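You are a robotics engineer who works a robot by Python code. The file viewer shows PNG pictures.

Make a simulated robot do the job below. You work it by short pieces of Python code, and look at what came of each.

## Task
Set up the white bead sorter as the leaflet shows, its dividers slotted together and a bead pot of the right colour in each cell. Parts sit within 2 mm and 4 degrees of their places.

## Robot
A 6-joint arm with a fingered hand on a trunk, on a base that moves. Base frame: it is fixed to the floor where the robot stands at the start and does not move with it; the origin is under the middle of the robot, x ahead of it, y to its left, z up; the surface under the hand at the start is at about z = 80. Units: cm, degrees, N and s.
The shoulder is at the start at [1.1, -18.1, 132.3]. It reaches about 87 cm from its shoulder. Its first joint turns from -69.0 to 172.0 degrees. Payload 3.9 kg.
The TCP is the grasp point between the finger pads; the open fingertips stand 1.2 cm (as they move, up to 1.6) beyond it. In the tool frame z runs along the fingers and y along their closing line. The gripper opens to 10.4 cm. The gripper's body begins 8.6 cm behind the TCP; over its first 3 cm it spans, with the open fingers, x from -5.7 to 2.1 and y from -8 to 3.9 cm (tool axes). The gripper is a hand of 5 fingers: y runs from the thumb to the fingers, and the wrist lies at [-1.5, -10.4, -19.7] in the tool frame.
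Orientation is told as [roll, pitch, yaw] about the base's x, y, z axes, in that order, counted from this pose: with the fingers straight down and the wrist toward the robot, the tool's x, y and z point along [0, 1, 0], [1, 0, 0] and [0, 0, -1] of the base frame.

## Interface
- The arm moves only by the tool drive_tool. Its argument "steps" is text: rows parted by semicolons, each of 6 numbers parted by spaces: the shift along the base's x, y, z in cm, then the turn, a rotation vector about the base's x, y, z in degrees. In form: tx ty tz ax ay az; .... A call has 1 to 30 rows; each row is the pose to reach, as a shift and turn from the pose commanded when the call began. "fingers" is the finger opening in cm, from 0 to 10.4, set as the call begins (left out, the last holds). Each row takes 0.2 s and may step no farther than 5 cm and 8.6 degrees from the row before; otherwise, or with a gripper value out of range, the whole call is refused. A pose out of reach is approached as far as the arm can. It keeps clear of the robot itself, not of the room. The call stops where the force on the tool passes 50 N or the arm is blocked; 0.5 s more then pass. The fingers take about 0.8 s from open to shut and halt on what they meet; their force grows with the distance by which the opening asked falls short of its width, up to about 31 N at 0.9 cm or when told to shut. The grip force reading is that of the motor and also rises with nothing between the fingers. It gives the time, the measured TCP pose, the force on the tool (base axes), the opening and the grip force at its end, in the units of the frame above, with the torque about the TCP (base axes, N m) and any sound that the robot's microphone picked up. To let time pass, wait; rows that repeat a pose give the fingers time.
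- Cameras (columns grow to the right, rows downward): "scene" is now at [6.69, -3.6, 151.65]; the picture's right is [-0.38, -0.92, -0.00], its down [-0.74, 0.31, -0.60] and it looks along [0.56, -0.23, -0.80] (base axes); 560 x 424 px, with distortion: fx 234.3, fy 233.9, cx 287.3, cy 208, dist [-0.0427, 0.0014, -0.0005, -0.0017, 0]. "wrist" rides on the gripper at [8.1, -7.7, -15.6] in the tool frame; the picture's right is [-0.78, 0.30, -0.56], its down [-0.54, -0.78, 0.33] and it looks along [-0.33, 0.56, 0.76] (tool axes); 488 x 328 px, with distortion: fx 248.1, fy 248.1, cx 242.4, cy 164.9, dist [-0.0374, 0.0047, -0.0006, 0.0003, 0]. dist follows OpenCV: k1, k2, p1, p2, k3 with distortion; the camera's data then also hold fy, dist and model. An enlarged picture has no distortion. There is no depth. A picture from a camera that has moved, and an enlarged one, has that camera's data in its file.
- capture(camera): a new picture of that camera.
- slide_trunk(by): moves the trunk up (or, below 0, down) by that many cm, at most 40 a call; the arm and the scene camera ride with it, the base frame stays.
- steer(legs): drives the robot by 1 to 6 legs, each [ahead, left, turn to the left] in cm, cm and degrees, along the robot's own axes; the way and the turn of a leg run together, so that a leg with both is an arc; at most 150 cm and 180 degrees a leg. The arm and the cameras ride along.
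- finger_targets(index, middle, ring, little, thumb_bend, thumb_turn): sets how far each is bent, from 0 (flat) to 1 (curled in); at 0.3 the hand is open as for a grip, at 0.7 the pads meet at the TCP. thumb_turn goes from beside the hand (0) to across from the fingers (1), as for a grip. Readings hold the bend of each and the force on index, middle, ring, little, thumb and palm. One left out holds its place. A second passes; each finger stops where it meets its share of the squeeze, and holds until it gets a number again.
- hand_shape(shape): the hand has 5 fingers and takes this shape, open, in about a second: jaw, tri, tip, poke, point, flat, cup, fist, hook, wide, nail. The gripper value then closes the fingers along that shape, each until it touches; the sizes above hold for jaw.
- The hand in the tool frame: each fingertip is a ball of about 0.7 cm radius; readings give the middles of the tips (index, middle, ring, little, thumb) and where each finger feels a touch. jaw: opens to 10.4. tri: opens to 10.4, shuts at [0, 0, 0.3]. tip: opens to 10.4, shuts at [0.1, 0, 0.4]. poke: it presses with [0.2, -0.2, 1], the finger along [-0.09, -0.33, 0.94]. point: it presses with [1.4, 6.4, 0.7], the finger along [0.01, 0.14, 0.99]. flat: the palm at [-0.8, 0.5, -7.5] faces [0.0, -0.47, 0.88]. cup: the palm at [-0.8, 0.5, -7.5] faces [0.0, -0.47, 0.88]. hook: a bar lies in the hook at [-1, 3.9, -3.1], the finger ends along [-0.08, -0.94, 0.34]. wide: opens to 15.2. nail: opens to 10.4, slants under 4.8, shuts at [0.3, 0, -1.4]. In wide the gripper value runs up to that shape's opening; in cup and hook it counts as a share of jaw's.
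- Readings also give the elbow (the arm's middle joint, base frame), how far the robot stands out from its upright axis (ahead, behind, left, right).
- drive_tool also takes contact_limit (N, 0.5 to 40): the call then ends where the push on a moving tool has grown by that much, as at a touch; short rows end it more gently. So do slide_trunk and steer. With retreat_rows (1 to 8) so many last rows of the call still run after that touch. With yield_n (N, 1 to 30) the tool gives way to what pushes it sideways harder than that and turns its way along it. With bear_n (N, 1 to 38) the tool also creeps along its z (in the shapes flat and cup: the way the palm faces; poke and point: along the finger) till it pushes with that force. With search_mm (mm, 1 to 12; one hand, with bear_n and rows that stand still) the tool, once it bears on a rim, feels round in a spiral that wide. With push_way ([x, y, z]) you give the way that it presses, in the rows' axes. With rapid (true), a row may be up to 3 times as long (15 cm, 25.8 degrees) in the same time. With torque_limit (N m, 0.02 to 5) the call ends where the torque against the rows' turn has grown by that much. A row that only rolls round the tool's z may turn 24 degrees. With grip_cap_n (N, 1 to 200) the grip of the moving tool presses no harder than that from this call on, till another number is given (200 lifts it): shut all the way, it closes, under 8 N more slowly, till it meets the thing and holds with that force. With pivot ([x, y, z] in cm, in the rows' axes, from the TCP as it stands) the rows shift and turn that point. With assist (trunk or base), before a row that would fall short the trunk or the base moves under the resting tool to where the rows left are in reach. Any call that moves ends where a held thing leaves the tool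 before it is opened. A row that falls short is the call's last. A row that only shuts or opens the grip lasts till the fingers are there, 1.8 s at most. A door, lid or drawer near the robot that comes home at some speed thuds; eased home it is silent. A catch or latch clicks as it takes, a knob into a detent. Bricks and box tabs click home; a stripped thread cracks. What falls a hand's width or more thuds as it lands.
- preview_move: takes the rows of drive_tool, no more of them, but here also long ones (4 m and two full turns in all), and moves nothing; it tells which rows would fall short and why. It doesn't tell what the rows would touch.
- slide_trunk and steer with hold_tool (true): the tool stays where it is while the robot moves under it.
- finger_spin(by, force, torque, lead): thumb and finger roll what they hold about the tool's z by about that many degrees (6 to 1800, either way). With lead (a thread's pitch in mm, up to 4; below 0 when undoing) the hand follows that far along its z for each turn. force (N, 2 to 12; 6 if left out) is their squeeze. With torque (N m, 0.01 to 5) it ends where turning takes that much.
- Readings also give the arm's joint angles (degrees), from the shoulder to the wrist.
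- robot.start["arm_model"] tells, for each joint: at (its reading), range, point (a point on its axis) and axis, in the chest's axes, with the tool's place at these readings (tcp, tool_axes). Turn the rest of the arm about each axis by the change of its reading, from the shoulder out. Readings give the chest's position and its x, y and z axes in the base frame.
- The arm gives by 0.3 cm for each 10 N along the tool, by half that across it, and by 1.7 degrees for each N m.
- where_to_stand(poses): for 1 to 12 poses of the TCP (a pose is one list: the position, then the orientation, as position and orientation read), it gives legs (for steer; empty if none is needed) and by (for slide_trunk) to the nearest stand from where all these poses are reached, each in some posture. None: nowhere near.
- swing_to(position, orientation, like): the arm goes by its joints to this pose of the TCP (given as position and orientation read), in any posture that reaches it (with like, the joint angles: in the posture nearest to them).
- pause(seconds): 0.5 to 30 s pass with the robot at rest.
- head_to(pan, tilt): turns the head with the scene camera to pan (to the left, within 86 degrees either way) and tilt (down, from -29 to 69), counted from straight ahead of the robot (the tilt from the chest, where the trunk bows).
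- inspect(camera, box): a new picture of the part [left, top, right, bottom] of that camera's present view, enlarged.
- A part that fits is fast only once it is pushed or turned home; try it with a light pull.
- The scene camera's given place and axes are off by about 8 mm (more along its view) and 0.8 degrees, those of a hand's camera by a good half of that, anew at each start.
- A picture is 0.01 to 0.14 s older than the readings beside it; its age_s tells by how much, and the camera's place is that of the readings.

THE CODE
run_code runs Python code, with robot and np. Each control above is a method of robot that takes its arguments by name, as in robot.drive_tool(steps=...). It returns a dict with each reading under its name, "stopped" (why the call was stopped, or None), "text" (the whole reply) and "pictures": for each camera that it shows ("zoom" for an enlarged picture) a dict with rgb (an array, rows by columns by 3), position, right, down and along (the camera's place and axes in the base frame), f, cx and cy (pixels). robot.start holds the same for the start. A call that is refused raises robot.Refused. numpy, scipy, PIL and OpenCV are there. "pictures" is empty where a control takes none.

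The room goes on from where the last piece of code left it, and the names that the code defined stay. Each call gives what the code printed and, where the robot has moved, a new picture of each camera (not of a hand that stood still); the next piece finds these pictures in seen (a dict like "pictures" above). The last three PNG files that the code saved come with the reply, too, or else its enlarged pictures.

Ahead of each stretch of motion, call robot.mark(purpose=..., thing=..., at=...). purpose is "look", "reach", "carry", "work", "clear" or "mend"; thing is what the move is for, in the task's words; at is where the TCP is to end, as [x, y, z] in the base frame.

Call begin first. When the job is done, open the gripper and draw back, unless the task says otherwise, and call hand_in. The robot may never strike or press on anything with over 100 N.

Request:
begin()

```text
The code runs in /workdir/runs/start0.
time_s: 0.0
position: [40.18, -25.33, 111.34]
orientation: [0.1, 0.0, 0.0]
ft_force: [-0.3, -0.3, -0.8]
torque: [0.01, 0.05, 0.0]
gripper_width: 10.35
gripper_force: 0.0
shape: jaw
bend: [0.3, 0.3, 0.3, 0.3, 0.3, 0.97]
finger forces: [0.0, 0.1, 0.0, 0.1, 0.0, 0.0]
fingertips: [[0.59, 5.83, 0.27], [-1.1, 5.88, 0.37], [-2.84, 5.83, -0.05], [-4.32, 5.68, -1.85], [-0.05, -5.91, 0.18]]
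joint angles: [21.9, 51.7, 0.0, 126.7, -130.1, 98.4, -151.8]
elbow: [11.56, -43.92, 114.09]
trunk travel left (down, up): [-42.5, 3.2]
robot x, y, heading: [-0.1, 0.14, 0.0]
stands out: [47.9, 28.4, 28.4, 52.5]
chest position: [-2.76, -0.52, 132.13]
chest axes: [[1.0, 0.0, -0.0039], [0.0, 1.0, 0.0033], [0.0039, -0.0033, 1.0]]
head pan, tilt: [-22.6, 52.6]
at 0 s; pictures: scene, wrist
```

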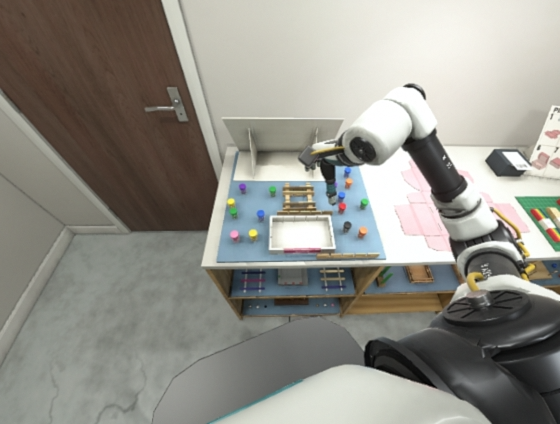

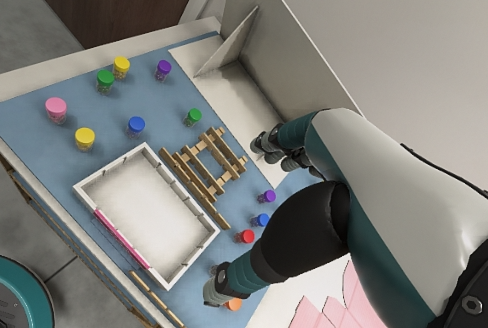

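```python
import numpy as np, json
from PIL import Image
s=robot.start
print({k:(v if k!='pictures' else None) for k,v in s.items() if k!='text'})
for c,p in s['pictures'].items():
    print(c,{k:v for k,v in p.items() if k!='rgb'})
r=robot.inspect(camera='scene',box=[190,100,400,280])
print(r['text'])
print({k:v for k,v in r['pictures']['zoom'].items() if k!='rgb'}, r['pictures']['zoom']['rgb'].shape)
```

```text
{'stopped': None, 'time_s': 0.0, 'position': [40.18, -25.33, 111.34], 'orientation': [0.1, 0.0, 0.0], 'ft_force': [-0.3, -0.3, -0.8], 'torque': [0.01, 0.05, 0.0], 'gripper_width': 10.35, 'gripper_force': 0.0, 'shape': 'jaw', 'bend': [0.3, 0.3, 0.3, 0.3, 0.3, 0.97], 'finger forces': [0.0, 0.1, 0.0, 0.1, 0.0, 0.0], 'fingertips': [[0.59, 5.83, 0.27], [-1.1, 5.88, 0.37], [-2.84, 5.83, -0.05], [-4.32, 5.68, -1.85], [-0.05, -5.91, 0.18]], 'joint angles': [21.9, 51.7, 0.0, 126.7, -130.1, 98.4, -151.8], 'elbow': [11.56, -43.92, 114.09], 'trunk travel left (down, up)': [-42.5, 3.2], 'robot x, y, heading': [-0.1, 0.14, 0.0], 'stands out': [47.9, 28.4, 28.4, 52.5], 'chest position': [-2.76, -0.52, 132.13], 'chest axes': [[1.0, 0.0, -0.0039], [0.0, 1.0, 0.0033], [0.0039, -0.0033, 1.0]], 'head pan, tilt': [-22.6, 52.6], 'pictures': None, 'arm_model': {'at': [21.94, 51.73, 0.0, 126.7, -130.13, 98.44, -151.78], 'range': [[-66.0, 170.0], [-23.0, 147.0], [0.0, 0.0], [2.0, 144.0], [-164.0, 164.0], [-115.0, 115.0], [-172.0, 172.0]], 'point': [[3.95, -10.72, 0.14], [3.95, -17.69, 0.17], [6.25, -25.51, -5.51], [14.39, -43.73, -17.64], [22.46, -41.05, -12.12], [32.61, -25.9, -0.69], [35.94, -25.93, -5.07]], 'axis': [[0.0, -1.0, 0.0033], [-0.9274, -0.0012, -0.3741], [0.0, 0.0, 0.0], [-0.2937, -0.617, 0.7301], [0.6051, 0.4712, 0.6417], [-0.3765, 0.8796, -0.2909], [0.605, -0.0043, -0.7962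]], 'slides': [False, False, False, False, False, False, False], 'tcp': [43.13, -24.51, -20.38], 'tool_axes': [[0.0, 1.0, -0.0055], [1.0, 0.0001, 0.004], [0.004, -0.0055, -1.0]]}}
scene {'position': array([  6.69,  -3.6 , 151.65]), 'right': array([-0.3843, -0.9232, -0.0015]), 'down': array([-0.7361,  0.3075, -0.603 ]), 'along': array([ 0.5572, -0.2306, -0.7977]), 'f': 234.3, 'cx': 287.3, 'cy': 208.0, 'fy': 233.9, 'dist': array([-0.0427,  0.0014, -0.0005, -0.0017,  0.    ]), 'model': 'radial', 'age_s': 0.045}
wrist {'position': array([ 32.5 , -17.09, 126.91]), 'right': array([ 0.2955, -0.7768,  0.556 ]), 'down': array([-0.7767, -0.5343, -0.3337]), 'along': array([ 0.5563, -0.3332, -0.7612]), 'f': 248.1, 'cx': 242.4, 'cy': 164.9, 'fy': 248.1, 'dist': array([-0.0374,  0.0047, -0.0006,  0.0003,  0.    ]), 'model': 'radial', 'age_s': 0.024}
2.29 times; it has an f, cx and cy of its own
{'position': array([  6.69,  -3.6 , 151.65]), 'right': array([-0.3843, -0.9232, -0.0015]), 'down': array([-0.7361,  0.3075, -0.603 ]), 'along': array([ 0.5572, -0.2306, -0.7977]), 'f': 535.6, 'cx': 260.8, 'cy': 252.3, 'age_s': 0.045} (420, 560, 3)
at 0 s; pictures: 002_zoom.png
```

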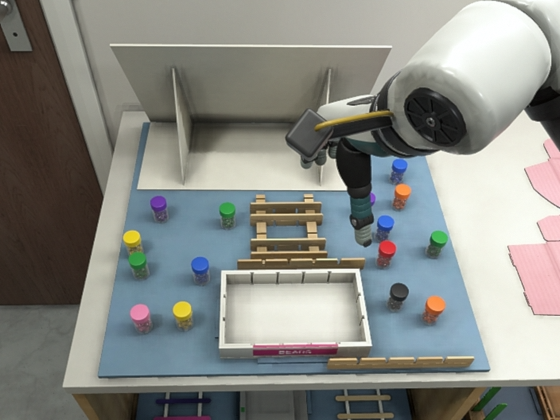

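```python
def zoom(cam,box,name=None):
    r=robot.inspect(camera=cam,box=box)
    p=r['pictures']['zoom']
    if name: Image.fromarray(p['rgb']).save(name)
    return p
z1=zoom('scene',[255,175,355,265],'a.png')
z2=zoom('scene',[215,240,385,330],'b.png')
z3=zoom('scene',[400,90,560,260],'c.png')
```

```text
at 0 s; pictures: a.png, b.png, c.png
```

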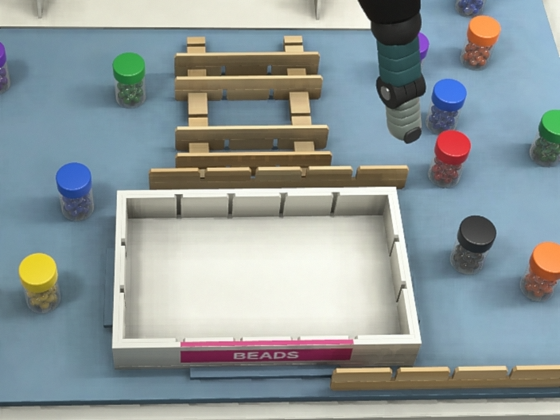

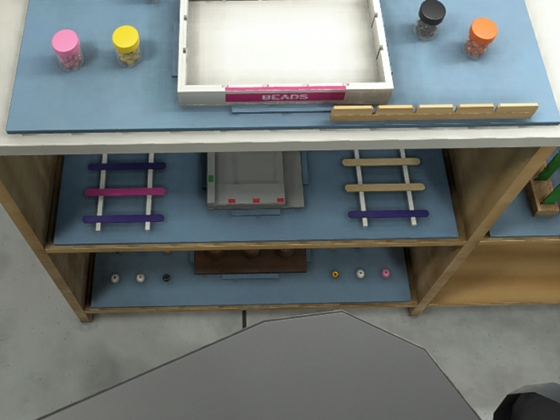

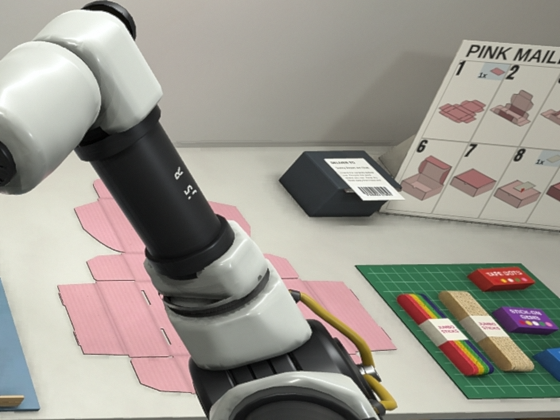

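```python
import cv2
def ray(p,u,v):
    if 'dist' in p and p['dist'] is not None:
        K=np.array([[p['f'],0,p['cx']],[0,p.get('fy',p['f']),p['cy']],[0,0,1]])
        x,y=cv2.undistortPoints(np.array([[[u,v]]],float),K,np.array(p['dist'],float))[0,0]
    else:
        x,y=(u-p['cx'])/p['f'],(v-p['cy'])/p.get('fy',p['f'])
    d=x*np.array(p['right'])+y*np.array(p['down'])+np.array(p['along'])
    return np.array(p['position'],float),d/np.linalg.norm(d)
def onz(p,u,v,z):
    o,d=ray(p,u,v); return o+d*(z-o[2])/d[2]
def proj(p,P):
    P=np.atleast_2d(P).astype(float)-p['position']
    c=np.stack([P@p['right'],P@p['down'],P@p['along']],1)
    x,y=c[:,0]/c[:,2],c[:,1]/c[:,2]
    if 'dist' in p and p['dist'] is not None:
        k1,k2,p1,p2,k3=p['dist']; r2=x*x+y*y; f=1+k1*r2+k2*r2*r2+k3*r2**3
        x,y=x*f+2*p1*x*y+p2*(r2+2*x*x), y*f+p1*(r2+2*y*y)+2*p2*x*y
    return np.stack([p['f']*x+p['cx'],p.get('fy',p['f'])*y+p['cy']],1)
def tri(obs):
    A=np.zeros((3,3));b=np.zeros(3);R=[]
    for p,u,v in obs:
        o,d=ray(p,u,v);M=np.eye(3)-np.outer(d,d);A+=M;b+=M@o;R.append((o,M))
    X=np.linalg.solve(A,b)
    return X,[float(np.linalg.norm(M@(X-o))) for o,M in R]
np.set_printoptions(precision=2,suppress=True,linewidth=160)
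z0=zoom('scene',[190,100,400,280])
for n,(u,v) in dict(tableFL=(64,386),tableBL=(123,112),matFL=(98,375),matFR=(490,370),matBL=(143,123),plateFL=(137,189),boardBL=(150,122),trayFL=(219,357),trayFR=(371,355)).items():
    print(n,onz(z0,u,v,80))
for z in (90,95,100,105):
    print(z,onz(z0,110,45,z),onz(z0,392,46,z))
S0=s['pictures']['scene'];W0=s['pictures']['wrist']
print(onz(S0,100,232,0),onz(S0,200,232,0))
z4=zoom('scene',[205,100,365,200],'a.png')
z5=zoom('wrist',[130,0,370,170],'b.png')
z6=zoom('wrist',[40,100,290,328],'c.png')
```

```text
tableFL [45.6  10.42 80.  ]
tableBL [101.82 -11.85  80.  ]
matFL [45.4   5.63 80.  ]
matFR [ 24.47 -46.56  80.  ]
matBL [ 96.77 -14.79  80.  ]
plateFL [79.02 -8.88 80.  ]
boardBL [ 96.52 -16.2   80.  ]
trayFL [ 41.39 -11.3   80.  ]
trayFR [ 33.12 -31.96  80.  ]
90 [110.59 -13.41  90.  ] [ 88.04 -66.27  90.  ]
95 [102.16 -12.61  95.  ] [ 81.44 -61.19  95.  ]
100 [ 93.73 -11.81 100.  ] [ 74.84 -56.11 100.  ]
105 [ 85.31 -11.02 105.  ] [ 68.25 -51.02 105.  ]
[146.72  94.84   0.  ] [116.99  22.29   0.  ]
at 0 s; pictures: a.png, b.png, c.png
```

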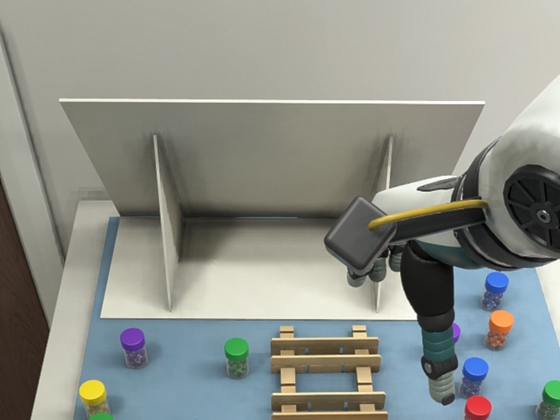

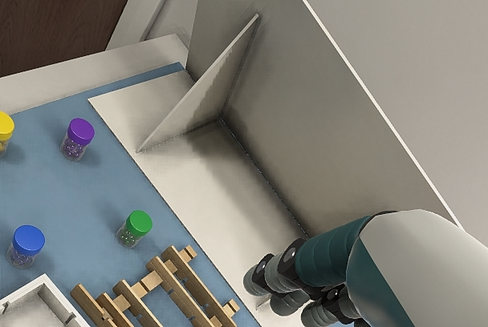

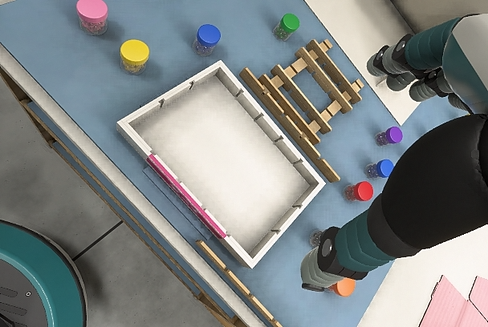

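```python
import pickle,os
PICS={}
def snap(tag,cam,boxes):
    out=[]
    for i,b in enumerate(boxes):
        p=robot.inspect(camera=cam,box=b)['pictures']['zoom']
        PICS[f'{tag}{i}']=p; out.append(p)
    return out
def show(p,name,scale=1,crop=None):
    a=p['rgb'] if isinstance(p,dict) else p
    im=Image.fromarray(a)
    if crop: im=im.crop(crop)
    if scale!=1: im=im.resize((int(im.width*scale),int(im.height*scale)),Image.BICUBIC)
    im.save(name)
a=snap('s0_','scene',[[258,178,351,248],[262,200,355,270],[300,220,393,290],[215,175,308,245],[300,160,393,230],[310,180,403,250]])
for p in a: print(p['f'],p['cx'],p['cy'],p['rgb'].shape)
show(a[0],'a.png',2);show(a[1],'b.png',2);show(a[2],'c.png',2)
```

```text
1397.3 176.3 179.8 (420, 560, 3)
1393.6 152.1 47.7 (420, 560, 3)
1377.2 -73.7 -70.9 (420, 560, 3)
1397.3 434.5 197.6 (420, 560, 3)
1386.2 -74.3 287.9 (420, 560, 3)
1384.4 -134.1 167.7 (420, 560, 3)
at 0 s; pictures: a.png, b.png, c.png
```

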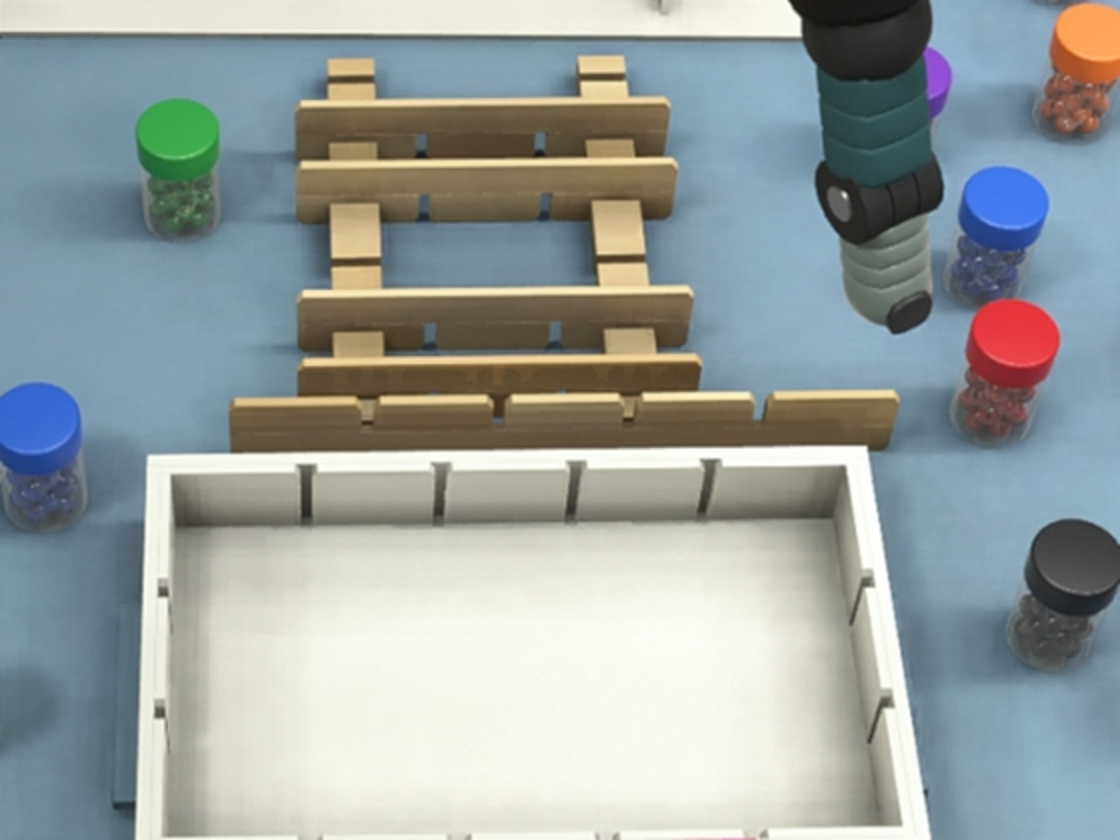

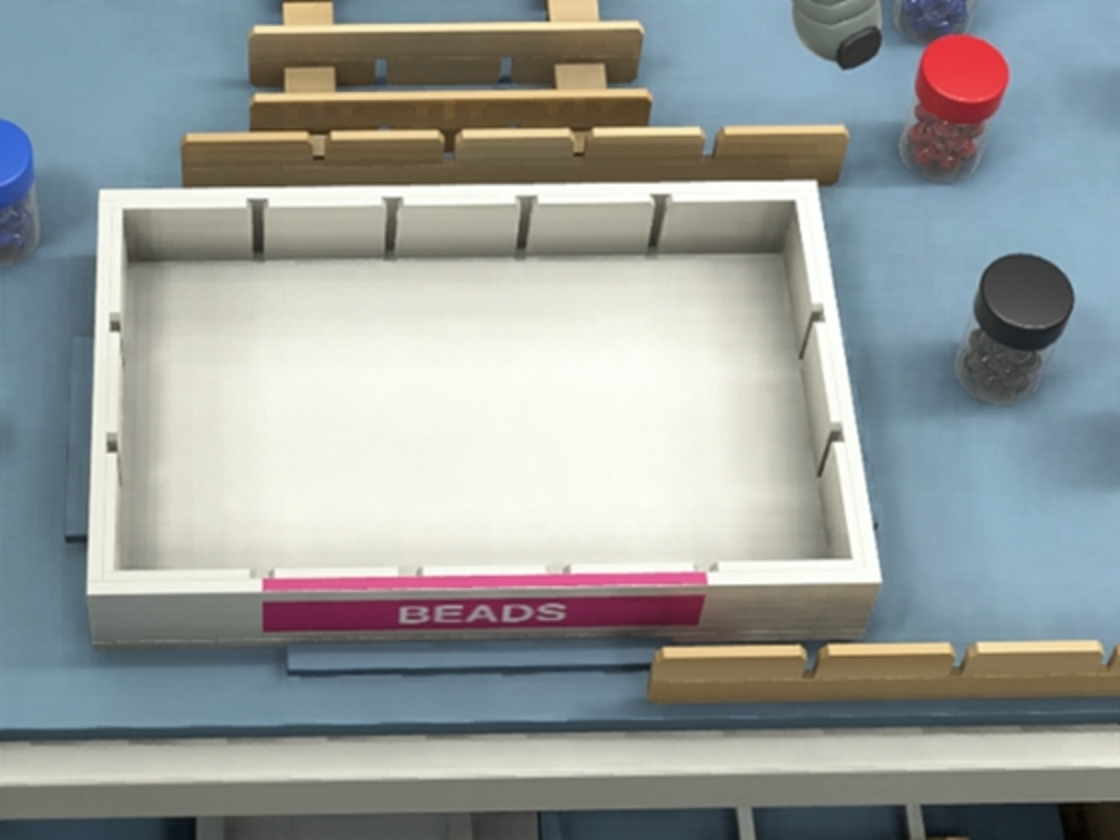

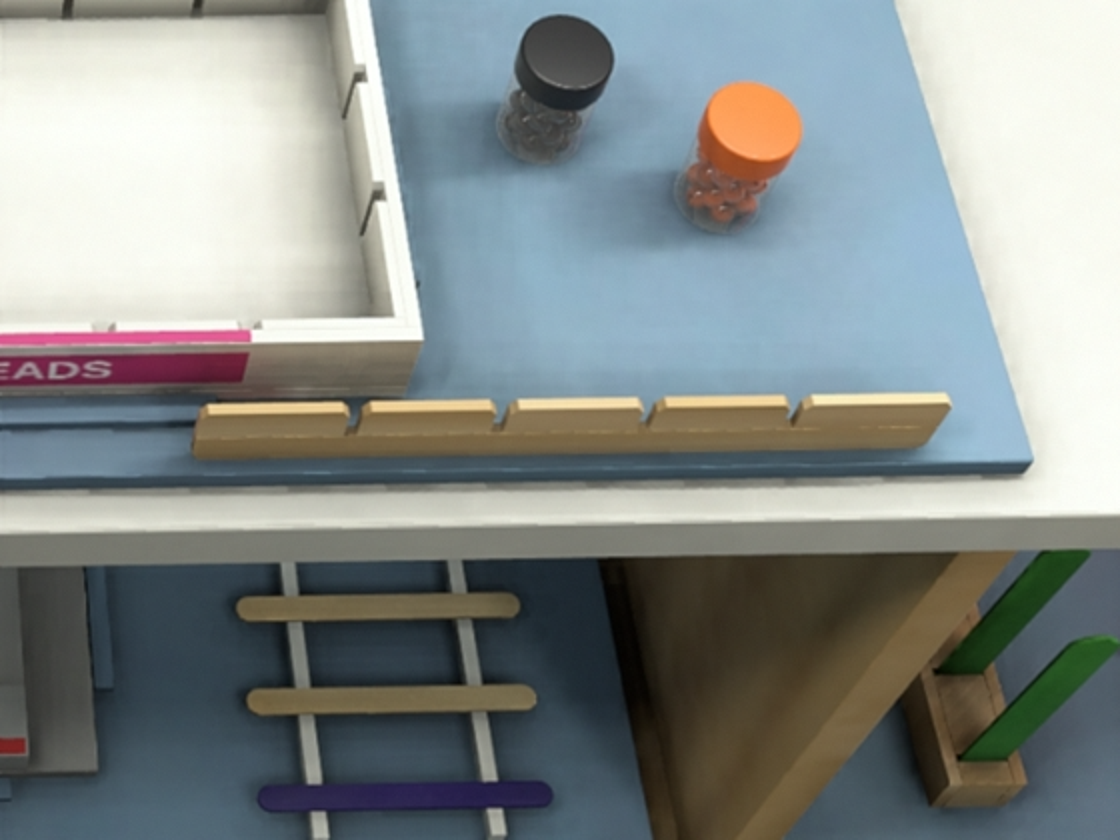

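```python
from scipy.spatial.transform import Rotation as Rot
from scipy.optimize import least_squares
AM=robot.start['arm_model']
AT=np.array(AM['at']);PT=np.array(AM['point']);AX=np.array(AM['axis']);RNG=np.array(AM['range'])
R0=np.array([[0,1,0],[1,0,0],[0,0,-1]],float).T   # columns = tool axes
def rpy2R(o): return Rot.from_euler('xyz',o,degrees=True).as_matrix()@R0
def R2rpy(R): return Rot.from_matrix(R@R0.T).as_euler('xyz',degrees=True)
def fk_chest(q):
    R=np.eye(3);t=np.zeros(3);pts=[]
    for i in range(7):
        pts.append(R@PT[i]+t)
        if i==2: continue
        a=AX[i]/np.linalg.norm(AX[i])
        Ri=Rot.from_rotvec(a*np.radians(q[i]-AT[i])).as_matrix()
        t=R@(PT[i]-Ri@PT[i])+t; R=R@Ri
    return R@np.array(AM['tcp'])+t, R@np.array(AM['tool_axes']).T, np.array(pts)
def chest_of(r): return np.array(r['chest position']),np.array(r['chest axes']).T
def fk(q,ch):
    p,R,pts=fk_chest(q); return ch[0]+ch[1]@p, ch[1]@R, ch[0]+pts@ch[1].T
IDX=[0,1,3,4,5,6]
def ik(p,R,ch,q0):
    def full(x):
        q=np.zeros(7);q[IDX]=x;return q
    def f(x):
        pp,RR,_=fk(full(x),ch)
        return np.r_[pp-p,20*Rot.from_matrix(RR@R.T).as_rotvec()]
    x0=np.clip(np.array(q0,float)[IDX],RNG[IDX,0]+.01,RNG[IDX,1]-.01)
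    r=least_squares(f,x0,bounds=(RNG[IDX,0],RNG[IDX,1]))
    return full(r.x),np.linalg.norm(r.fun)
ch0=chest_of(s)
p,R,pts=fk(s['joint angles'],ch0);print(p,R2rpy(R));print(pts)
print(rpy2R(s['orientation']))
# hand-eye as given
Rt=rpy2R(s['orientation']);pt=np.array(s['position'])
CAMP=Rt.T@(W0['position']-pt);CAMR=Rt.T@np.stack([W0['right'],W0['down'],W0['along']],1)
print(CAMP);print(CAMR.T)
TH=np.radians(-21.85)
Nv=np.array([np.cos(TH),np.sin(TH),0]);Tv=np.array([-np.sin(TH),np.cos(TH),0]);Zv=np.array([0,0,1.])
TB=np.stack([Nv,Tv,Zv],1)
def w2t(P): return np.asarray(P)@TB
def t2w(P): return np.asarray(P)@TB.T
for n,(u,v) in dict(tableFL=(64,386),tableBL=(123,112),matFL=(98,375),matFR=(490,370),matBL=(143,123),plateFL=(137,189),boardBL=(150,122),trayFL=(219,357),trayFR=(371,355)).items():
    print(n,w2t(onz(z0,u,v,80)))
lids=dict(purpleL=(158,202),greenL1=(227,209),yellowL1=(131,237),greenL2=(137,259),blueL=(200,264),pink=(140,311),yellowL2=(182,308),blueR1=(399,165),orangeR1=(402,189),purpleR=(369,197),blueR2=(385,221),red=(387,247),greenR=(439,237),black=(399,290),orangeR2=(435,303))
for n,(u,v) in lids.items(): print(n,w2t(onz(z0,u,v,85)))
```

```text
[ 40.28 -24.93 111.48] [-0.08  0.01  0.06]
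[[  1.19 -11.24 132.22]
 [  1.19 -18.21 132.23]
 [  3.47 -26.01 126.51]
 [ 11.55 -44.18 114.27]
 [ 19.65 -41.52 119.76]
 [ 29.85 -26.41 131.21]
 [ 33.16 -26.42 126.81]]
[[ 0.  1.  0.]
 [ 1.  0.  0.]
 [ 0.  0. -1.]]
[  8.27  -7.68 -15.56]
[[-0.78  0.3  -0.56]
 [-0.53 -0.78  0.33]
 [-0.33  0.56  0.76]]
tableFL [38.45 26.64 80.  ]
tableBL [98.92 26.9  80.  ]
matFL [40.05 22.12 80.  ]
matFR [ 40.04 -34.11  80.  ]
matBL [95.32 22.29 80.  ]
plateFL [76.65 21.17 80.  ]
boardBL [95.61 20.89 80.  ]
trayFL [42.62  4.91 80.  ]
trayFR [ 42.63 -17.34  80.  ]
purpleL [68.77 15.72 85.  ]
greenL1 [67.03  4.09 85.  ]
yellowL1 [61.29 19.26 85.  ]
greenL2 [56.91 17.75 85.  ]
blueL [55.81  7.95 85.  ]
pink [47.57 16.14 85.  ]
yellowL2 [47.99 10.12 85.  ]
blueR1 [ 77.04 -26.24  85.  ]
orangeR1 [ 71.17 -25.76  85.  ]
purpleR [ 69.39 -19.86  85.  ]
blueR2 [ 64.04 -21.75  85.  ]
red [ 58.69 -21.25  85.  ]
greenR [ 60.58 -29.84  85.  ]
black [ 50.64 -21.77  85.  ]
orangeR2 [ 48.32 -26.63  85.  ]
at 0 s; pictures: none, as the robot has not moved
```

```python
from matplotlib.path import Path as MPath
```

```text
Traceback (most recent call last):
  File "code6", line 1, in <module>
    from matplotlib.path import Path as MPath
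ModuleNotFoundError: No module named 'matplotlib'
at 0 s; pictures: none, as the robot has not moved
```

```python
import time
poly=np.array([(250,145),(280,125),(315,110),(345,108),(385,135),(488,178),(488,328),(370,328),(350,255),(310,268),(260,290),(235,312),(203,305),(205,280),(250,250),(285,200),(320,182),(280,168),(255,160)],np.int32)
free=np.full((328,488),255,np.uint8);cv2.fillPoly(free,[poly],0);free[0,:]=0;free[-1,:]=0;free[:,0]=0;free[:,-1]=0
DT=cv2.distanceTransform(free,cv2.DIST_L2,5)-cv2.distanceTransform(255-free,cv2.DIST_L2,5)
def Rz(a): return Rot.from_euler('z',a,degrees=True).as_matrix()
def chest_for(nb,tb,hd,dz=0):
    # base at table coords, heading hd (base frame degrees)
    b=t2w([nb,tb,0]);R=Rz(hd)
    return b+R@(ch0[0]-np.array([-0.1,0.14,0]))+np.array([0,0,dz]),R@ch0[1]
def wcam(p,R,CP=None,CR=None):
    CP=CAMP if CP is None else CP; CR=CAMR if CR is None else CR
    A=R@CR
    return dict(position=p+R@CP,right=A[:,0],down=A[:,1],along=A[:,2],f=248.1,fy=248.1,cx=242.4,cy=164.9,dist=W0['dist'])
bb=np.array([95.5,0,80]);bt=np.array([80.8,0,106.5])
BP=t2w(np.array([bb+(bt-bb)*a+[0,t,0] for a in (0,.5,1) for t in (-21,-10,0,10,21)]))
BN=t2w([0.875,0,0.485])
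HP=np.array([[x,y,z] for x in(-5.8,2.4) for y,z in((7.4,1.1),(-6.8,1.1),(7.4,-6),(-8,-11),(4,-12))]+[[11,-7.7,-15.6],[11,-10,-19],[8,-5,-18]])
def look_score(q,ch,verbose=False):
    p,R,pts=fk(q,ch);c=wcam(p,R)
    d=c['position']-BP;dist=np.linalg.norm(d,axis=1)
    if ((-d)@c['along']).min()<3: return -1e3
    res=1488/dist*(d@BN)/dist
    uv=proj(c,BP);uc=np.clip(uv,0,[487,327]);m=DT[uc[:,1].astype(int),uc[:,0].astype(int)]-np.linalg.norm(uv-uc,axis=1)
    H=w2t(p+HP@R.T);A=w2t(pts[3:])
    pen=np.maximum(0,H[:,0]-94).sum()+np.maximum(0,111-H[:,2]).sum()+np.maximum(0,A[:,0]-88).sum()+np.maximum(0,118-A[1:,2]).sum()
    if verbose: print('cam',w2t(c['position']),'res',res.min(),res.mean(),'margin',m.min(),'pen',pen,'tcp',w2t(p),R2rpy(R),'q',q)
    return res.min()+.3*res.mean()-0.1*np.maximum(0,8-m).sum()-3*pen-0.02*np.abs(q-AT).sum()
from scipy.optimize import differential_evolution
def best_look(ch,seed=0):
    def f(x):
        q=np.zeros(7);q[IDX]=x;return -look_score(q,ch)
    b=[(0,140),(-10,100),(15,110),(-160,0),(-20,112),(-168,0)]
    r=differential_evolution(f,b,seed=seed,maxiter=60,popsize=12,polish=False)
    q=np.zeros(7);q[IDX]=r.x;look_score(q,ch,True);return q
t0=time.time()
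for st in [(0,0,0),(6,0,0)]:
    print(st);ql=best_look(chest_for(*st));print(time.time()-t0)
```

```text
(0, 0, 0)
cam [ 81.02  -7.55 136.67] res 5.203832910529761 11.910669414323452 margin 12.0 pen 0.0 tcp [ 76.42  -0.86 119.26] [ 29.83  48.51 -73.38] q [  84.19   23.19    0.     18.41 -157.45   88.64 -106.49]
0.9272646903991699
(6, 0, 0)
cam [ 84.32  -9.17 135.73] res 6.195626946848956 14.38532425916599 margin 15.184497833251953 pen 0.0 tcp [ 76.63  -5.61 118.48] [ 14.72  47.47 -75.23] q [  76.6    26.95    0.     35.29 -157.82  108.88 -112.91]
1.7365515232086182
at 0 s; pictures: none, as the robot has not moved
```

```python
def Rt_(yaw_t,tilt=0):
    return Rz(np.degrees(TH)+yaw_t)@R0
work=[('Lfront',(41.5,-21,83),0),('Lrack',(59,-7.5,83),0),('Lplace',(47.5,-6,83),0),('Spick',(70,-5,83),0),('Splace1',(49.5,0,83),90),('Splace4',(49.5,-12,83),90),
('purpleL',(68.8,15.7,85),45),('pink',(47.6,16,85),45),('blueR1',(77,-26,85),45),('orangeR2',(48,-26.6,85),45),('cell',(45.5,2,85),45),('cellm',(45.5,2,85),-45)]
for st in [(0,0,0,0),(6,0,0,0),(6,0,0,-8),(6,-5,15,0),(6,5,-21.85,0),(6,10,-21.85,0),(4,-10,30,0)]:
    ch=chest_for(*st);print('stand',st)
    for n,P,y in work:
        q,e=ik(t2w(P),Rt_(y),ch,AT)
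        print('  ',n,q,round(e,2))
    ql=best_look(ch)
```

```text
stand (0, 0, 0, 0)
   Lfront [ -28.16   55.48    0.    115.4  -163.01   53.04 -123.43] 0.0
   Lrack [  12.71   24.22    0.     82.63 -164.     60.59 -160.73] 1.64
   Lplace [  -4.28   25.75    0.    104.89 -164.     65.93 -152.18] 2.78
   Spick [  35.4    19.29    0.     47.35 -164.     47.38 -172.  ] 2.03
   Splace1 [ -66.    147.      0.     98.47  -99.79  -29.49 -172.  ] 12.39
   Splace4 [ -66.    145.77    0.     93.57 -127.13  -25.01 -149.35] 8.19
   purpleL [  39.97    3.99    0.     46.88 -164.     47.57 -172.  ] 13.61
   pink [  11.58    0.56    0.     91.68 -164.     70.16 -172.  ] 11.72
   blueR1 [  18.26   36.66    0.     64.6  -164.     33.5  -172.  ] 17.06
   orangeR2 [ -66.    116.18    0.     88.72 -117.78  -17.17 -146.11] 1.59
   cell [  -6.52   20.4     0.    112.68 -158.05   64.4  -172.  ] 8.48
   cellm [   3.64   20.05    0.    105.4  -164.     90.78 -112.65] 11.48
cam [ 81.02  -7.55 136.67] res 5.203832910529761 11.910669414323452 margin 12.0 pen 0.0 tcp [ 76.42  -0.86 119.26] [ 29.83  48.51 -73.38] q [  84.19   23.19    0.     18.41 -157.45   88.64 -106.49]
stand (6, 0, 0, 0)
   Lfront [ -36.85   61.09    0.    122.21 -164.     53.36 -114.56] 1.41
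   Lrack [   3.06   25.99    0.     95.56 -164.     63.9  -155.35] 1.91
   Lplace [ -13.     27.28    0.    114.1  -164.     66.74 -148.  ] 3.39
   Spick [  22.89   20.68    0.     68.13 -164.     55.98 -166.52] 2.2
   Splace1 [ -43.44   98.96    0.    124.14 -164.     -1.66 -145.45] 18.69
   Splace4 [ -66.    141.65    0.    100.19 -123.15  -22.73 -158.39] 6.95
   purpleL [  31.32    3.39    0.     61.96 -164.     56.16 -172.  ] 12.6
   pink [   4.14   -0.84    0.    100.95 -164.     73.73 -172.  ] 12.01
   blueR1 [   6.09   43.63    0.     78.13 -155.86   36.06 -172.  ] 14.96
   orangeR2 [ -63.95  105.61    0.     95.23 -115.56  -13.33 -159.3 ] 0.0
   cell [ -14.88   22.58    0.    120.61 -156.12   63.58 -172.  ] 7.66
   cellm [  -3.96   20.23    0.    114.98 -164.     93.98 -109.2 ] 11.79
cam [ 84.32  -9.17 135.73] res 6.195626946848956 14.38532425916599 margin 15.184497833251953 pen 0.0 tcp [ 76.63  -5.61 118.48] [ 14.72  47.47 -75.23] q [  76.6    26.95    0.     35.29 -157.82  108.88 -112.91]
stand (6, 0, 0, -8)
   Lfront [ -41.32   87.72    0.    136.55 -164.     61.57  -85.55] 0.55
   Lrack [   6.34   29.49    0.    107.51 -164.     78.63 -151.1 ] 1.02
   Lplace [  -8.81   31.56    0.    127.08 -164.     83.04 -142.03] 2.24
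   Spick [  24.39   23.46    0.     81.17 -164.     70.29 -162.94] 1.85
   Splace1 [ -66.    147.      0.    102.8  -100.33  -34.12 -172.  ] 6.46
   Splace4 [ -65.36  144.79    0.     96.95 -130.13  -30.1  -147.18] 0.0
   purpleL [  33.64    3.98    0.     72.63 -164.     68.74 -172.  ] 11.44
   pink [   8.45   -1.06    0.    111.2  -164.     87.13 -172.  ] 10.69
   blueR1 [   3.63   55.43    0.     86.95 -141.82   40.78 -172.  ] 13.91
   orangeR2 [ -43.79   96.81    0.    104.49 -108.61   15.96 -172.  ] 5.55
   cell [  -8.49   28.92    0.    128.24 -147.78   74.29 -172.  ] 5.08
   cellm [   1.91   22.15    0.    126.24 -164.    110.1  -106.11] 10.8
cam [ 83.78  -6.4  135.97] res 6.25073868438718 14.171458343447332 margin 7.0 pen 0.0 tcp [ 76.8   -1.12 118.86] [ 23.12  50.4  -68.82] q [  86.67   23.61    0.     29.47 -156.79  108.86 -109.46]
stand (6, -5, 15, 0)
   Lfront [ -44.78   69.82    0.    127.12 -164.     62.29  -90.85] 3.4
   Lrack [  -5.16   37.99    0.    101.85 -164.     67.47 -133.19] 1.73
   Lplace [ -17.69   37.46    0.    118.13 -164.     72.21 -126.09] 3.93
   Spick [  13.74   32.43    0.     77.46 -164.     60.91 -147.21] 1.52
   Splace1 [ -36.8    69.18    0.    122.58 -146.97   20.86 -172.  ] 13.51
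   Splace4 [ -66.    122.76    0.    101.83 -123.73  -18.   -162.22] 4.38
   purpleL [  26.19   13.63    0.     68.83 -164.     55.16 -172.  ] 7.71
   pink [   2.09    6.93    0.    102.87 -164.     68.17 -172.  ] 6.45
   blueR1 [ -13.35   64.2     0.     77.49 -133.09   25.81 -172.  ] 9.79
   orangeR2 [ -66.     88.09    0.     94.26 -107.16  -13.53 -172.  ] 4.06
   cell [ -15.31   25.05    0.    118.47 -159.24   62.74 -172.  ] 1.46
   cellm [  -3.62   25.77    0.    115.77 -164.    103.48  -91.71] 10.47
cam [ 89.63 -12.23 134.28] res 7.718244139569309 17.95968720325383 margin 7.990699768066406 pen 0.0020342072622696605 tcp [ 81.16  -8.08 117.53] [  5.59  46.82 -93.33] q [  77.53   40.99    0.     30.04 -159.99  108.72 -101.4 ]
stand (6, 5, -21.85, 0)
   Lfront [ -16.84   37.18    0.    111.09 -154.     54.06 -164.42] 0.0
   Lrack [  12.43    8.97    0.     85.46 -164.     60.45 -172.  ] 4.96
   Lplace [  -5.79   10.57    0.    107.07 -164.     63.77 -172.  ] 4.02
   Spick [  32.69    4.4     0.     53.88 -164.     49.1  -172.  ] 7.06
   Splace1 [ -41.3   101.46    0.    130.47 -164.     -4.28 -157.62] 27.54
   Splace4 [ -66.    147.      0.     98.38 -117.77  -34.68 -172.  ] 13.8
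   purpleL [  62.17  -14.08    0.      2.   -164.     34.41 -172.  ] 18.49
   pink [  13.85  -13.15    0.     85.43 -164.     82.82 -172.  ] 19.93
   blueR1 [  29.84   18.28    0.     61.64 -164.     43.1  -172.  ] 22.46
   orangeR2 [ -32.92   75.44    0.    112.71 -138.57   17.61 -172.  ] 11.88
   cell [  -5.58   10.67    0.    116.99 -152.94   77.61 -172.  ] 17.28
   cellm [  -5.28    6.38    0.    109.37 -164.     75.17 -140.66] 13.29
cam [ 80.42  -6.68 136.62] res 5.055813673755368 11.528810555912395 margin 8.0 pen 0.0 tcp [ 76.03   0.31 119.26] [ 33.05  48.66 -68.87] q [  85.01    3.48    0.     16.32 -156.84   87.27 -111.75]
stand (6, 10, -21.85, 0)
   Lfront [ -18.51   46.73    0.    106.07 -145.63   46.6  -163.9 ] 0.0
   Lrack [  11.86   13.42    0.     86.22 -164.     59.96 -172.  ] 3.8
   Lplace [  -5.96   15.93    0.    107.22 -164.     63.09 -172.  ] 1.98
   Spick [  31.      8.19    0.     57.17 -164.     49.92 -172.  ] 6.45
   Splace1 [ -66.    147.      0.    101.01 -112.74  -38.4  -172.  ] 17.59
   Splace4 [ -66.    147.      0.     96.73 -121.48  -31.64 -172.  ] 11.77
   purpleL [  42.85   -8.55    0.     41.4  -164.     55.2  -172.  ] 18.95
   pink [   8.55   -8.28    0.     95.93 -164.     83.43 -172.  ] 19.2
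   blueR1 [  28.12   21.92    0.     62.1  -164.     39.7  -172.  ] 23.14
   orangeR2 [ -66.    134.87    0.     88.33 -124.71  -22.12 -140.11] 5.31
   cell [ -11.79   22.54    0.    122.27 -149.28   68.24 -172.  ] 15.81
   cellm [  -4.66   12.64    0.    111.46 -164.     78.72 -136.4 ] 11.42
cam [ 79.75  -3.53 136.89] res 5.029232188789295 11.121656294636235 margin 9.1968994140625 pen 0.0 tcp [ 75.4    2.28 119.09] [ 31.84  45.54 -65.63] q [  82.69    5.89    0.     21.83 -157.49   91.15 -117.5 ]
stand (4, -10, 30, 0)
   Lfront [ -51.26   75.99    0.    129.28 -164.     69.54  -69.31] 3.79
   Lrack [ -12.6    49.61    0.    103.18 -164.     69.8  -111.42] 0.8
   Lplace [ -20.97   46.84    0.    118.63 -164.     77.54 -105.59] 3.36
   Spick [   6.02   43.93    0.     79.41 -164.     62.88 -128.37] 0.2
   Splace1 [ -33.2    64.99    0.    114.8  -142.21   25.84 -172.  ] 8.47
   Splace4 [ -66.    107.62    0.     98.93 -126.36  -15.66 -160.48] 1.56
   purpleL [  26.11   24.35    0.     65.03 -164.     53.22 -172.  ] 3.72
   pink [   4.93   16.26    0.     98.52 -164.     66.14 -172.  ] 1.85
   blueR1 [ -66.    105.65    0.     63.23 -145.59  -18.07 -100.6 ] 3.93
   orangeR2 [ -60.22   91.91    0.    110.89 -164.     29.86  -97.58] 8.08
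   cell [ -16.87   36.4     0.    117.6  -160.68   61.64 -153.91] 0.0
   cellm [  -1.9    31.33    0.    112.33 -164.    110.27  -77.16] 8.07
cam [ 89.5   -5.82 135.66] res 8.395649773290009 18.08363239052387 margin 6.393799781799316 pen 0.0 tcp [ 84.02   1.27 118.66] [  10.69   47.69 -109.95] q [  75.05   46.15    0.     34.29 -159.43  102.87  -70.5 ]
at 0 s; pictures: none, as the robot has not moved
```

```python
QF=np.array([10,40,0,100,30,-70,30.])
for st in [(0,0,0,0),(6,0,0,0),(6,0,0,-8),(6,-5,15,0),(5,0,10,0),(6,5,0,0),(6,5,0,-8)]:
    ch=chest_for(*st);print('stand',st)
    for n,P,y in work:
        q,e=ik(t2w(P),Rt_(y),ch,QF)
        print('  ',n,q,round(e,2),'elbow',w2t(fk(q,ch)[2][3]))
```

```text
28.33  23.68   0.   118.59  -2.05 -57.85  39.92] 0.0 elbow [  1.98 -33.3  104.17]
   Lrack [ 12.92   3.06   0.    83.92 -11.42 -62.38  24.28] 0.0 elbow [ 18.15 -14.39 100.65]
   Lplace [ -4.39  -7.23   0.   104.19 -20.49 -64.79  21.95] 0.0 elbow [  6.81 -12.55  99.26]
   Spick [ 36.4    4.     0.    47.54 -11.82 -49.37  25.43] 0.0 elbow [ 29.22 -10.53 107.35]
   Splace1 [ 14.94   8.26   0.    89.8   42.22 -89.1  -63.99] 0.0 elbow [ 20.21 -16.78 101.31]
   Splace4 [  7.49  28.1    0.    92.63  62.08 -84.29 -65.71] 0.0 elbow [ 20.02 -28.53 103.64]
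   purpleL [ 59.98  -7.12   0.    12.62  11.65 -35.91 -25.14] 1.11 elbow [ 34.23  -1.62 118.28]
   pink [ 13.19 -23.     0.    87.52  -6.4  -67.21 -24.31] 0.99 elbow [ 12.28  -0.91 103.22]
   blueR1 [ 54.6   29.98   0.    19.26  50.03 -49.86 -65.63] 4.5 elbow [ 37.43 -22.58 117.97]
   orangeR2 [-27.96  61.73   0.   107.28  62.81 -34.39 -11.93] 0.0 elbow [ 14.46 -45.38 116.99]
   cell [ -0.16  -8.3    0.   109.16   7.1  -75.05 -25.49] 0.0 elbow [  8.84 -11.08  99.46]
   cellm [  8.17 -23.     0.    84.75 -54.93 -81.48  70.33] 2.05 elbow [  9.89  -1.87 102.47]
stand (6, 0, 0, 0)
   Lfront [-38.8   20.38   0.   124.62  -8.22 -54.33  42.26] 0.0 elbow [  2.36 -33.65 106.23]
   Lrack [  3.19  -0.24   0.    96.19 -14.54 -64.91  23.9 ] 0.0 elbow [ 18.35 -14.66  99.33]
   Lplace [-13.84 -13.92   0.   112.41 -24.77 -62.35  18.57] 0.0 elbow [  6.53 -10.98 100.34]
   Spick [ 23.33   2.02   0.    69.01 -12.96 -57.94  25.14] 0.0 elbow [ 29.07 -11.77 102.98]
   Splace1 [  4.86   5.83   0.   103.    39.68 -90.87 -61.18] 0.0 elbow [ 20.53 -17.57  99.65]
   Splace4 [ -4.55  30.83   0.   106.16  63.04 -80.12 -60.07] 0.0 elbow [ 20.92 -32.06 103.65]
   purpleL [ 39.93 -10.53   0.    49.5    3.93 -54.45 -20.23] 0.0 elbow [ 33.21  -2.34 109.11]
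   pink [  5.8  -23.     0.    96.96   1.1  -71.63 -28.71] 3.9 elbow [ 14.73  -2.33 102.2 ]
   blueR1 [ 52.78  31.91   0.    19.92  53.6  -57.63 -67.18] 0.58 elbow [ 42.93 -23.81 117.52]
   orangeR2 [-52.9   75.56   0.   112.63  29.13 -11.26  28.92] 0.0 elbow [ 21.5  -48.09 124.87]
   cell [ -9.34 -15.88   0.   117.88   2.21 -75.17 -30.43] 0.0 elbow [  8.5   -9.01 100.34]
   cellm [  2.01 -23.     0.    94.03 -48.76 -84.4   64.83] 5.57 elbow [ 12.88  -3.07 101.87]
stand (6, 0, 0, -8)
   Lfront [-43.74  35.43   0.   139.12  -4.64 -65.65  54.45] 0.0 elbow [  5.8  -40.52 102.73]
   Lrack [  6.52  -0.37   0.   108.06 -13.48 -79.66  20.04] 0.0 elbow [ 20.09 -13.89  91.66]
   Lplace [ -9.61 -18.45   0.   124.71 -26.32 -76.64   9.97] 0.0 elbow [ 7.9  -7.72 92.78]
   Spick [ 24.98   2.3    0.    82.   -11.22 -72.23  21.63] 0.0 elbow [ 29.9  -11.61  95.45]
   Splace1 [   7.63    7.65    0.    114.78   42.59 -101.66  -51.36] 0.0 elbow [ 22.35 -17.95  92.09]
   Splace4 [ -4.84  41.62   0.   117.98  70.95 -80.75 -47.63] 0.0 elbow [ 22.96 -36.65  99.32]
   purpleL [ 40.05 -11.84   0.    64.01   2.03 -69.03 -18.53] 0.0 elbow [ 32.89  -1.67 101.28]
   pink [ 10.76 -23.     0.   106.94   3.09 -87.58 -26.23] 5.36 elbow [17.13 -1.37 94.83]
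   blueR1 [ 42.52  36.14   0.    49.37  53.19 -71.47 -48.76] 0.0 elbow [ 40.04 -27.14 106.47]
   orangeR2 [-44.07  80.73   0.   121.07  37.82 -29.78  28.54] 5.81 elbow [ 24.72 -47.46 118.32]
   cell [ -3.88 -20.68   0.   128.37  -2.64 -90.83 -31.69] 0.0 elbow [10.4  -5.41 93.13]
   cellm [   8.87  -23.      0.    104.76  -46.36 -100.42   53.94] 7.15 elbow [16.22 -1.73 94.56]
stand (6, -5, 15, 0)
   Lfront [-49.36  19.54   0.   126.54 -20.85 -54.38  63.57] 0.0 elbow [  7.23 -40.83 109.71]
   Lrack [ -4.96   9.22   0.   102.41 -14.68 -68.5   41.98] 0.0 elbow [ 21.25 -23.12  99.42]
   Lplace [-18.68  -8.64   0.   115.08 -29.47 -65.28  36.81] 0.0 elbow [  8.85 -19.57 100.3 ]
   Spick [ 14.13  12.81   0.    78.94  -9.96 -63.13  39.23] 0.0 elbow [ 30.98 -18.38 101.62]
   Splace1 [ -4.86  17.48   0.   110.6   44.63 -78.65 -46.1 ] 0.0 elbow [ 24.16 -26.74 100.52]
   Splace4 [-23.76  48.22   0.   114.9   68.22 -54.49 -44.08] 0.0 elbow [ 27.86 -42.39 110.86]
   purpleL [ 33.68  -0.49   0.    60.36   5.25 -57.25  -9.4 ] 0.0 elbow [ 34.47  -6.24 106.27]
   pink [  3.66 -23.     0.    99.1  -14.06 -66.17 -13.08] 0.82 elbow [ 14.14  -5.67 102.  ]
   blueR1 [ 15.55  49.19   0.    58.8   70.04 -53.76 -39.95] 0.0 elbow [ 39.95 -33.79 112.16]
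   orangeR2 [-66.    75.14   0.   104.62 -46.48 -15.28 112.97] 3.76 elbow [ 31.98 -48.44 126.06]
   cell [-14.06  -9.79   0.   121.07  -1.37 -70.34 -13.66] 0.0 elbow [ 10.56 -17.48  99.88]
   cellm [ -0.02 -23.     0.    94.85 -56.98 -89.28  78.88] 2.07 elbow [ 12.58  -6.83 101.75]
stand (5, 0, 10, 0)
   Lfront [-52.08  33.95   0.   123.95 -16.45 -49.81  71.9 ] 0.0 elbow [  8.64 -41.1  113.06]
   Lrack [ -4.14  12.56   0.   101.35  -9.11 -66.43  37.65] 0.0 elbow [ 20.04 -20.73  99.79]
   Lplace [-19.12  -2.2    0.   116.11 -21.97 -65.25  34.13] 0.0 elbow [  8.21 -18.1  100.03]
   Spick [ 16.15  13.62   0.    76.45  -6.23 -60.74  33.33] 0.0 elbow [ 29.84 -15.34 102.12]
   Splace1 [ -3.65  21.16   0.   108.58  50.28 -79.67 -50.55] 0.0 elbow [ 22.86 -24.57 101.23]
   Splace4 [-20.01  50.33   0.   109.95  75.63 -57.71 -52.96] 0.0 elbow [ 25.41 -38.91 111.36]
   purpleL [ 33.85  -0.32   0.    60.78   8.88 -58.48 -15.25] 0.0 elbow [ 33.37  -3.76 106.33]
   pink [  1.5  -23.     0.   102.63 -11.65 -67.83 -19.24] 0.13 elbow [ 12.08  -1.97 101.84]
   blueR1 [ 37.5   43.78   0.    32.93  65.82 -59.28 -60.41] 0.0 elbow [ 42.18 -25.46 115.03]
   orangeR2 [-59.03  72.96   0.    98.2  -15.37   0.71  77.2 ] 3.76 elbow [ 26.7  -45.37 124.69]
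   cell [-14.69  -2.77   0.   122.22   6.47 -71.44 -14.81] 0.0 elbow [ 10.17 -16.5   99.51]
   cellm [ -3.35 -23.     0.    98.69 -57.19 -84.62  73.71] 1.1 elbow [  9.89  -3.34 101.64]
stand (6, 5, 0, 0)
   Lfront [-48.    38.51   0.   121.98  -8.27 -45.66  61.98] 0.0 elbow [  5.63 -37.12 112.73]
   Lrack [ -0.32   8.35   0.    99.32  -6.75 -64.8   25.5 ] 0.0 elbow [ 18.32 -15.01  99.45]
   Lplace [-17.47  -3.02   0.   116.07 -16.49 -63.81  22.72] 0.0 elbow [  6.72 -12.6   99.83]
   Spick [ 20.33   8.04   0.    73.01  -6.05 -58.64  22.97] 0.0 elbow [ 28.82 -10.6  102.49]
   Splace1 [  1.14  15.84   0.   105.45  49.19 -87.83 -59.79] 0.0 elbow [ 20.65 -18.62 100.44]
   Splace4 [ -8.93  41.44   0.   104.66  73.23 -73.32 -62.83] 0.0 elbow [ 21.27 -32.25 107.25]
   purpleL [ 34.81  -6.09   0.    59.65   8.8  -59.84 -23.32] 0.0 elbow [ 32.35  -0.42 106.84]
   pink [  0.66 -23.     0.   104.49  -2.44 -72.52 -30.2 ] 1.66 elbow [ 12.22   1.66 101.79]
   blueR1 [ 51.03  35.99   0.    20.39  57.16 -57.9  -70.52] 1.66 elbow [ 42.29 -21.17 117.63]
   orangeR2 [-55.96  77.61   0.    94.81 -16.96   9.61  75.75] 0.98 elbow [ 22.13 -43.13 125.78]
   cell [-13.13  -3.96   0.   122.07  11.42 -74.96 -24.86] 0.0 elbow [  8.81 -11.18  99.41]
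   cellm [ -4.55 -23.     0.   100.89 -52.33 -80.24  63.53] 2.76 elbow [  9.64   0.63 101.62]
stand (6, 5, 0, -8)
   Lfront [-60.92  64.91   0.   134.45 -14.44 -57.85  92.23] 1.81 elbow [ 15.12 -43.4  114.82]
   Lrack [  2.49  10.49   0.   111.54  -4.13 -79.73  24.14] 0.0 elbow [ 20.25 -15.54  91.83]
   Lplace [-13.61  -4.23   0.   129.   -15.96 -79.81  17.35] 0.0 elbow [  8.51 -11.13  91.46]
   Spick [ 21.95   9.4    0.    85.85  -3.96 -72.98  21.06] 0.0 elbow [ 29.85 -11.03  95.01]
   Splace1 [  3.14  20.91   0.   117.39  54.51 -95.39 -48.14] 0.0 elbow [ 22.67 -20.81  93.5 ]
   Splace4 [-12.32  57.39   0.   116.23  83.5  -67.36 -51.49] 0.0 elbow [ 23.53 -37.78 106.16]
   purpleL [ 35.99  -6.9    0.    72.44   7.07 -73.61 -20.73] 0.0 elbow [32.63  0.2  99.32]
   pink [  6.1  -23.     0.   114.48  -0.65 -88.84 -28.52] 3.07 elbow [14.88  2.73 94.23]
   blueR1 [ 49.74  39.31   0.    35.    55.51 -70.74 -59.47] 0.0 elbow [ 41.71 -23.04 109.88]
   orangeR2 [-48.94 102.86   0.    94.07 164.   -22.18 -77.75] 7.03 elbow [ 33.02 -38.7  126.78]
   cell [ -8.01  -5.44   0.   133.41   9.68 -91.24 -22.4 ] 0.0 elbow [11.24 -9.28 91.19]
   cellm [  2.54 -23.     0.   111.88 -49.72 -95.65  51.29] 4.41 elbow [13.15  2.03 93.91]
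at 0 s; pictures: none, as the robot has not moved
```

```python
VIEWS={}
def mosaic(cam,box,Z,tag=None,state=None):
    W,H=(560,420) if cam=='scene' else (488,328)
    bw,bh=W/Z,H/Z
    l,t,r_,b=box
    nx=max(1,int(np.ceil((r_-l-bw)/(bw*0.88)))+1);ny=max(1,int(np.ceil((b-t-bh)/(bh*0.88)))+1)
    xs=np.linspace(l,max(l,r_-bw),nx);ys=np.linspace(t,max(t,b-bh),ny)
    tiles=[]
    for y in ys:
        for x in xs:
            rr=robot.inspect(camera=cam,box=[float(x),float(y),float(x+bw),float(y+bh)])
            tiles.append(rr['pictures']['zoom'])
    F=(234.3 if cam=='scene' else 248.1)*Z
    ext=np.array([[(-p['cx'])/p['f'],(-p['cy'])/p['f'],(p['rgb'].shape[1]-1-p['cx'])/p['f'],(p['rgb'].shape[0]-1-p['cy'])/p['f']] for p in tiles])
    x0,y0=ext[:,0].min(),ext[:,1].min();x1,y1=ext[:,2].max(),ext[:,3].max()
    cx,cy=-x0*F,-y0*F;w,h=int((x1-x0)*F)+1,int((y1-y0)*F)+1
    acc=np.zeros((h,w,3));ws=np.zeros((h,w))
    for p in tiles:
        k=F/p['f'];M=np.array([[k,0,cx-k*p['cx']],[0,k,cy-k*p['cy']]])
        hh,ww=p['rgb'].shape[:2]
        wt=np.minimum.outer(np.minimum(np.arange(hh)+1,hh-np.arange(hh)),np.minimum(np.arange(ww)+1,ww-np.arange(ww))).astype(np.float32)
        wi=cv2.warpAffine(wt,M,(w,h));im=cv2.warpAffine(p['rgb'].astype(np.float32),M,(w,h),flags=cv2.INTER_CUBIC,borderMode=cv2.BORDER_REPLICATE)
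        acc+=im*wi[...,None];ws+=wi
    out={k:tiles[0][k] for k in('position','right','down','along')}
    out.update(rgb=np.clip(acc/np.maximum(ws,1e-6)[...,None],0,255).astype(np.uint8),f=F,cx=cx,cy=cy,cam=cam,state=state)
    if tag: VIEWS[tag]=out; pickle.dump(out,open(f'view_{tag}.pkl','wb'))
    return out
def st_of(r): return {k:v for k,v in r.items() if k not in('pictures','text')}
last=st_of(s)
t0=time.time()
v=mosaic('scene',[215,155,385,268],6,'S0',last);print(v['rgb'].shape,time.time()-t0)
v2=mosaic('wrist',[30,45,300,328],4,'W0',last);print(v2['rgb'].shape,time.time()-t0)
show(v,'a.png');show(v2,'b.png')
```

```text
(687, 1030, 3) 2.6967456340789795
(1177, 1128, 3) 8.011435508728027
at 0 s; pictures: a.png, b.png
```

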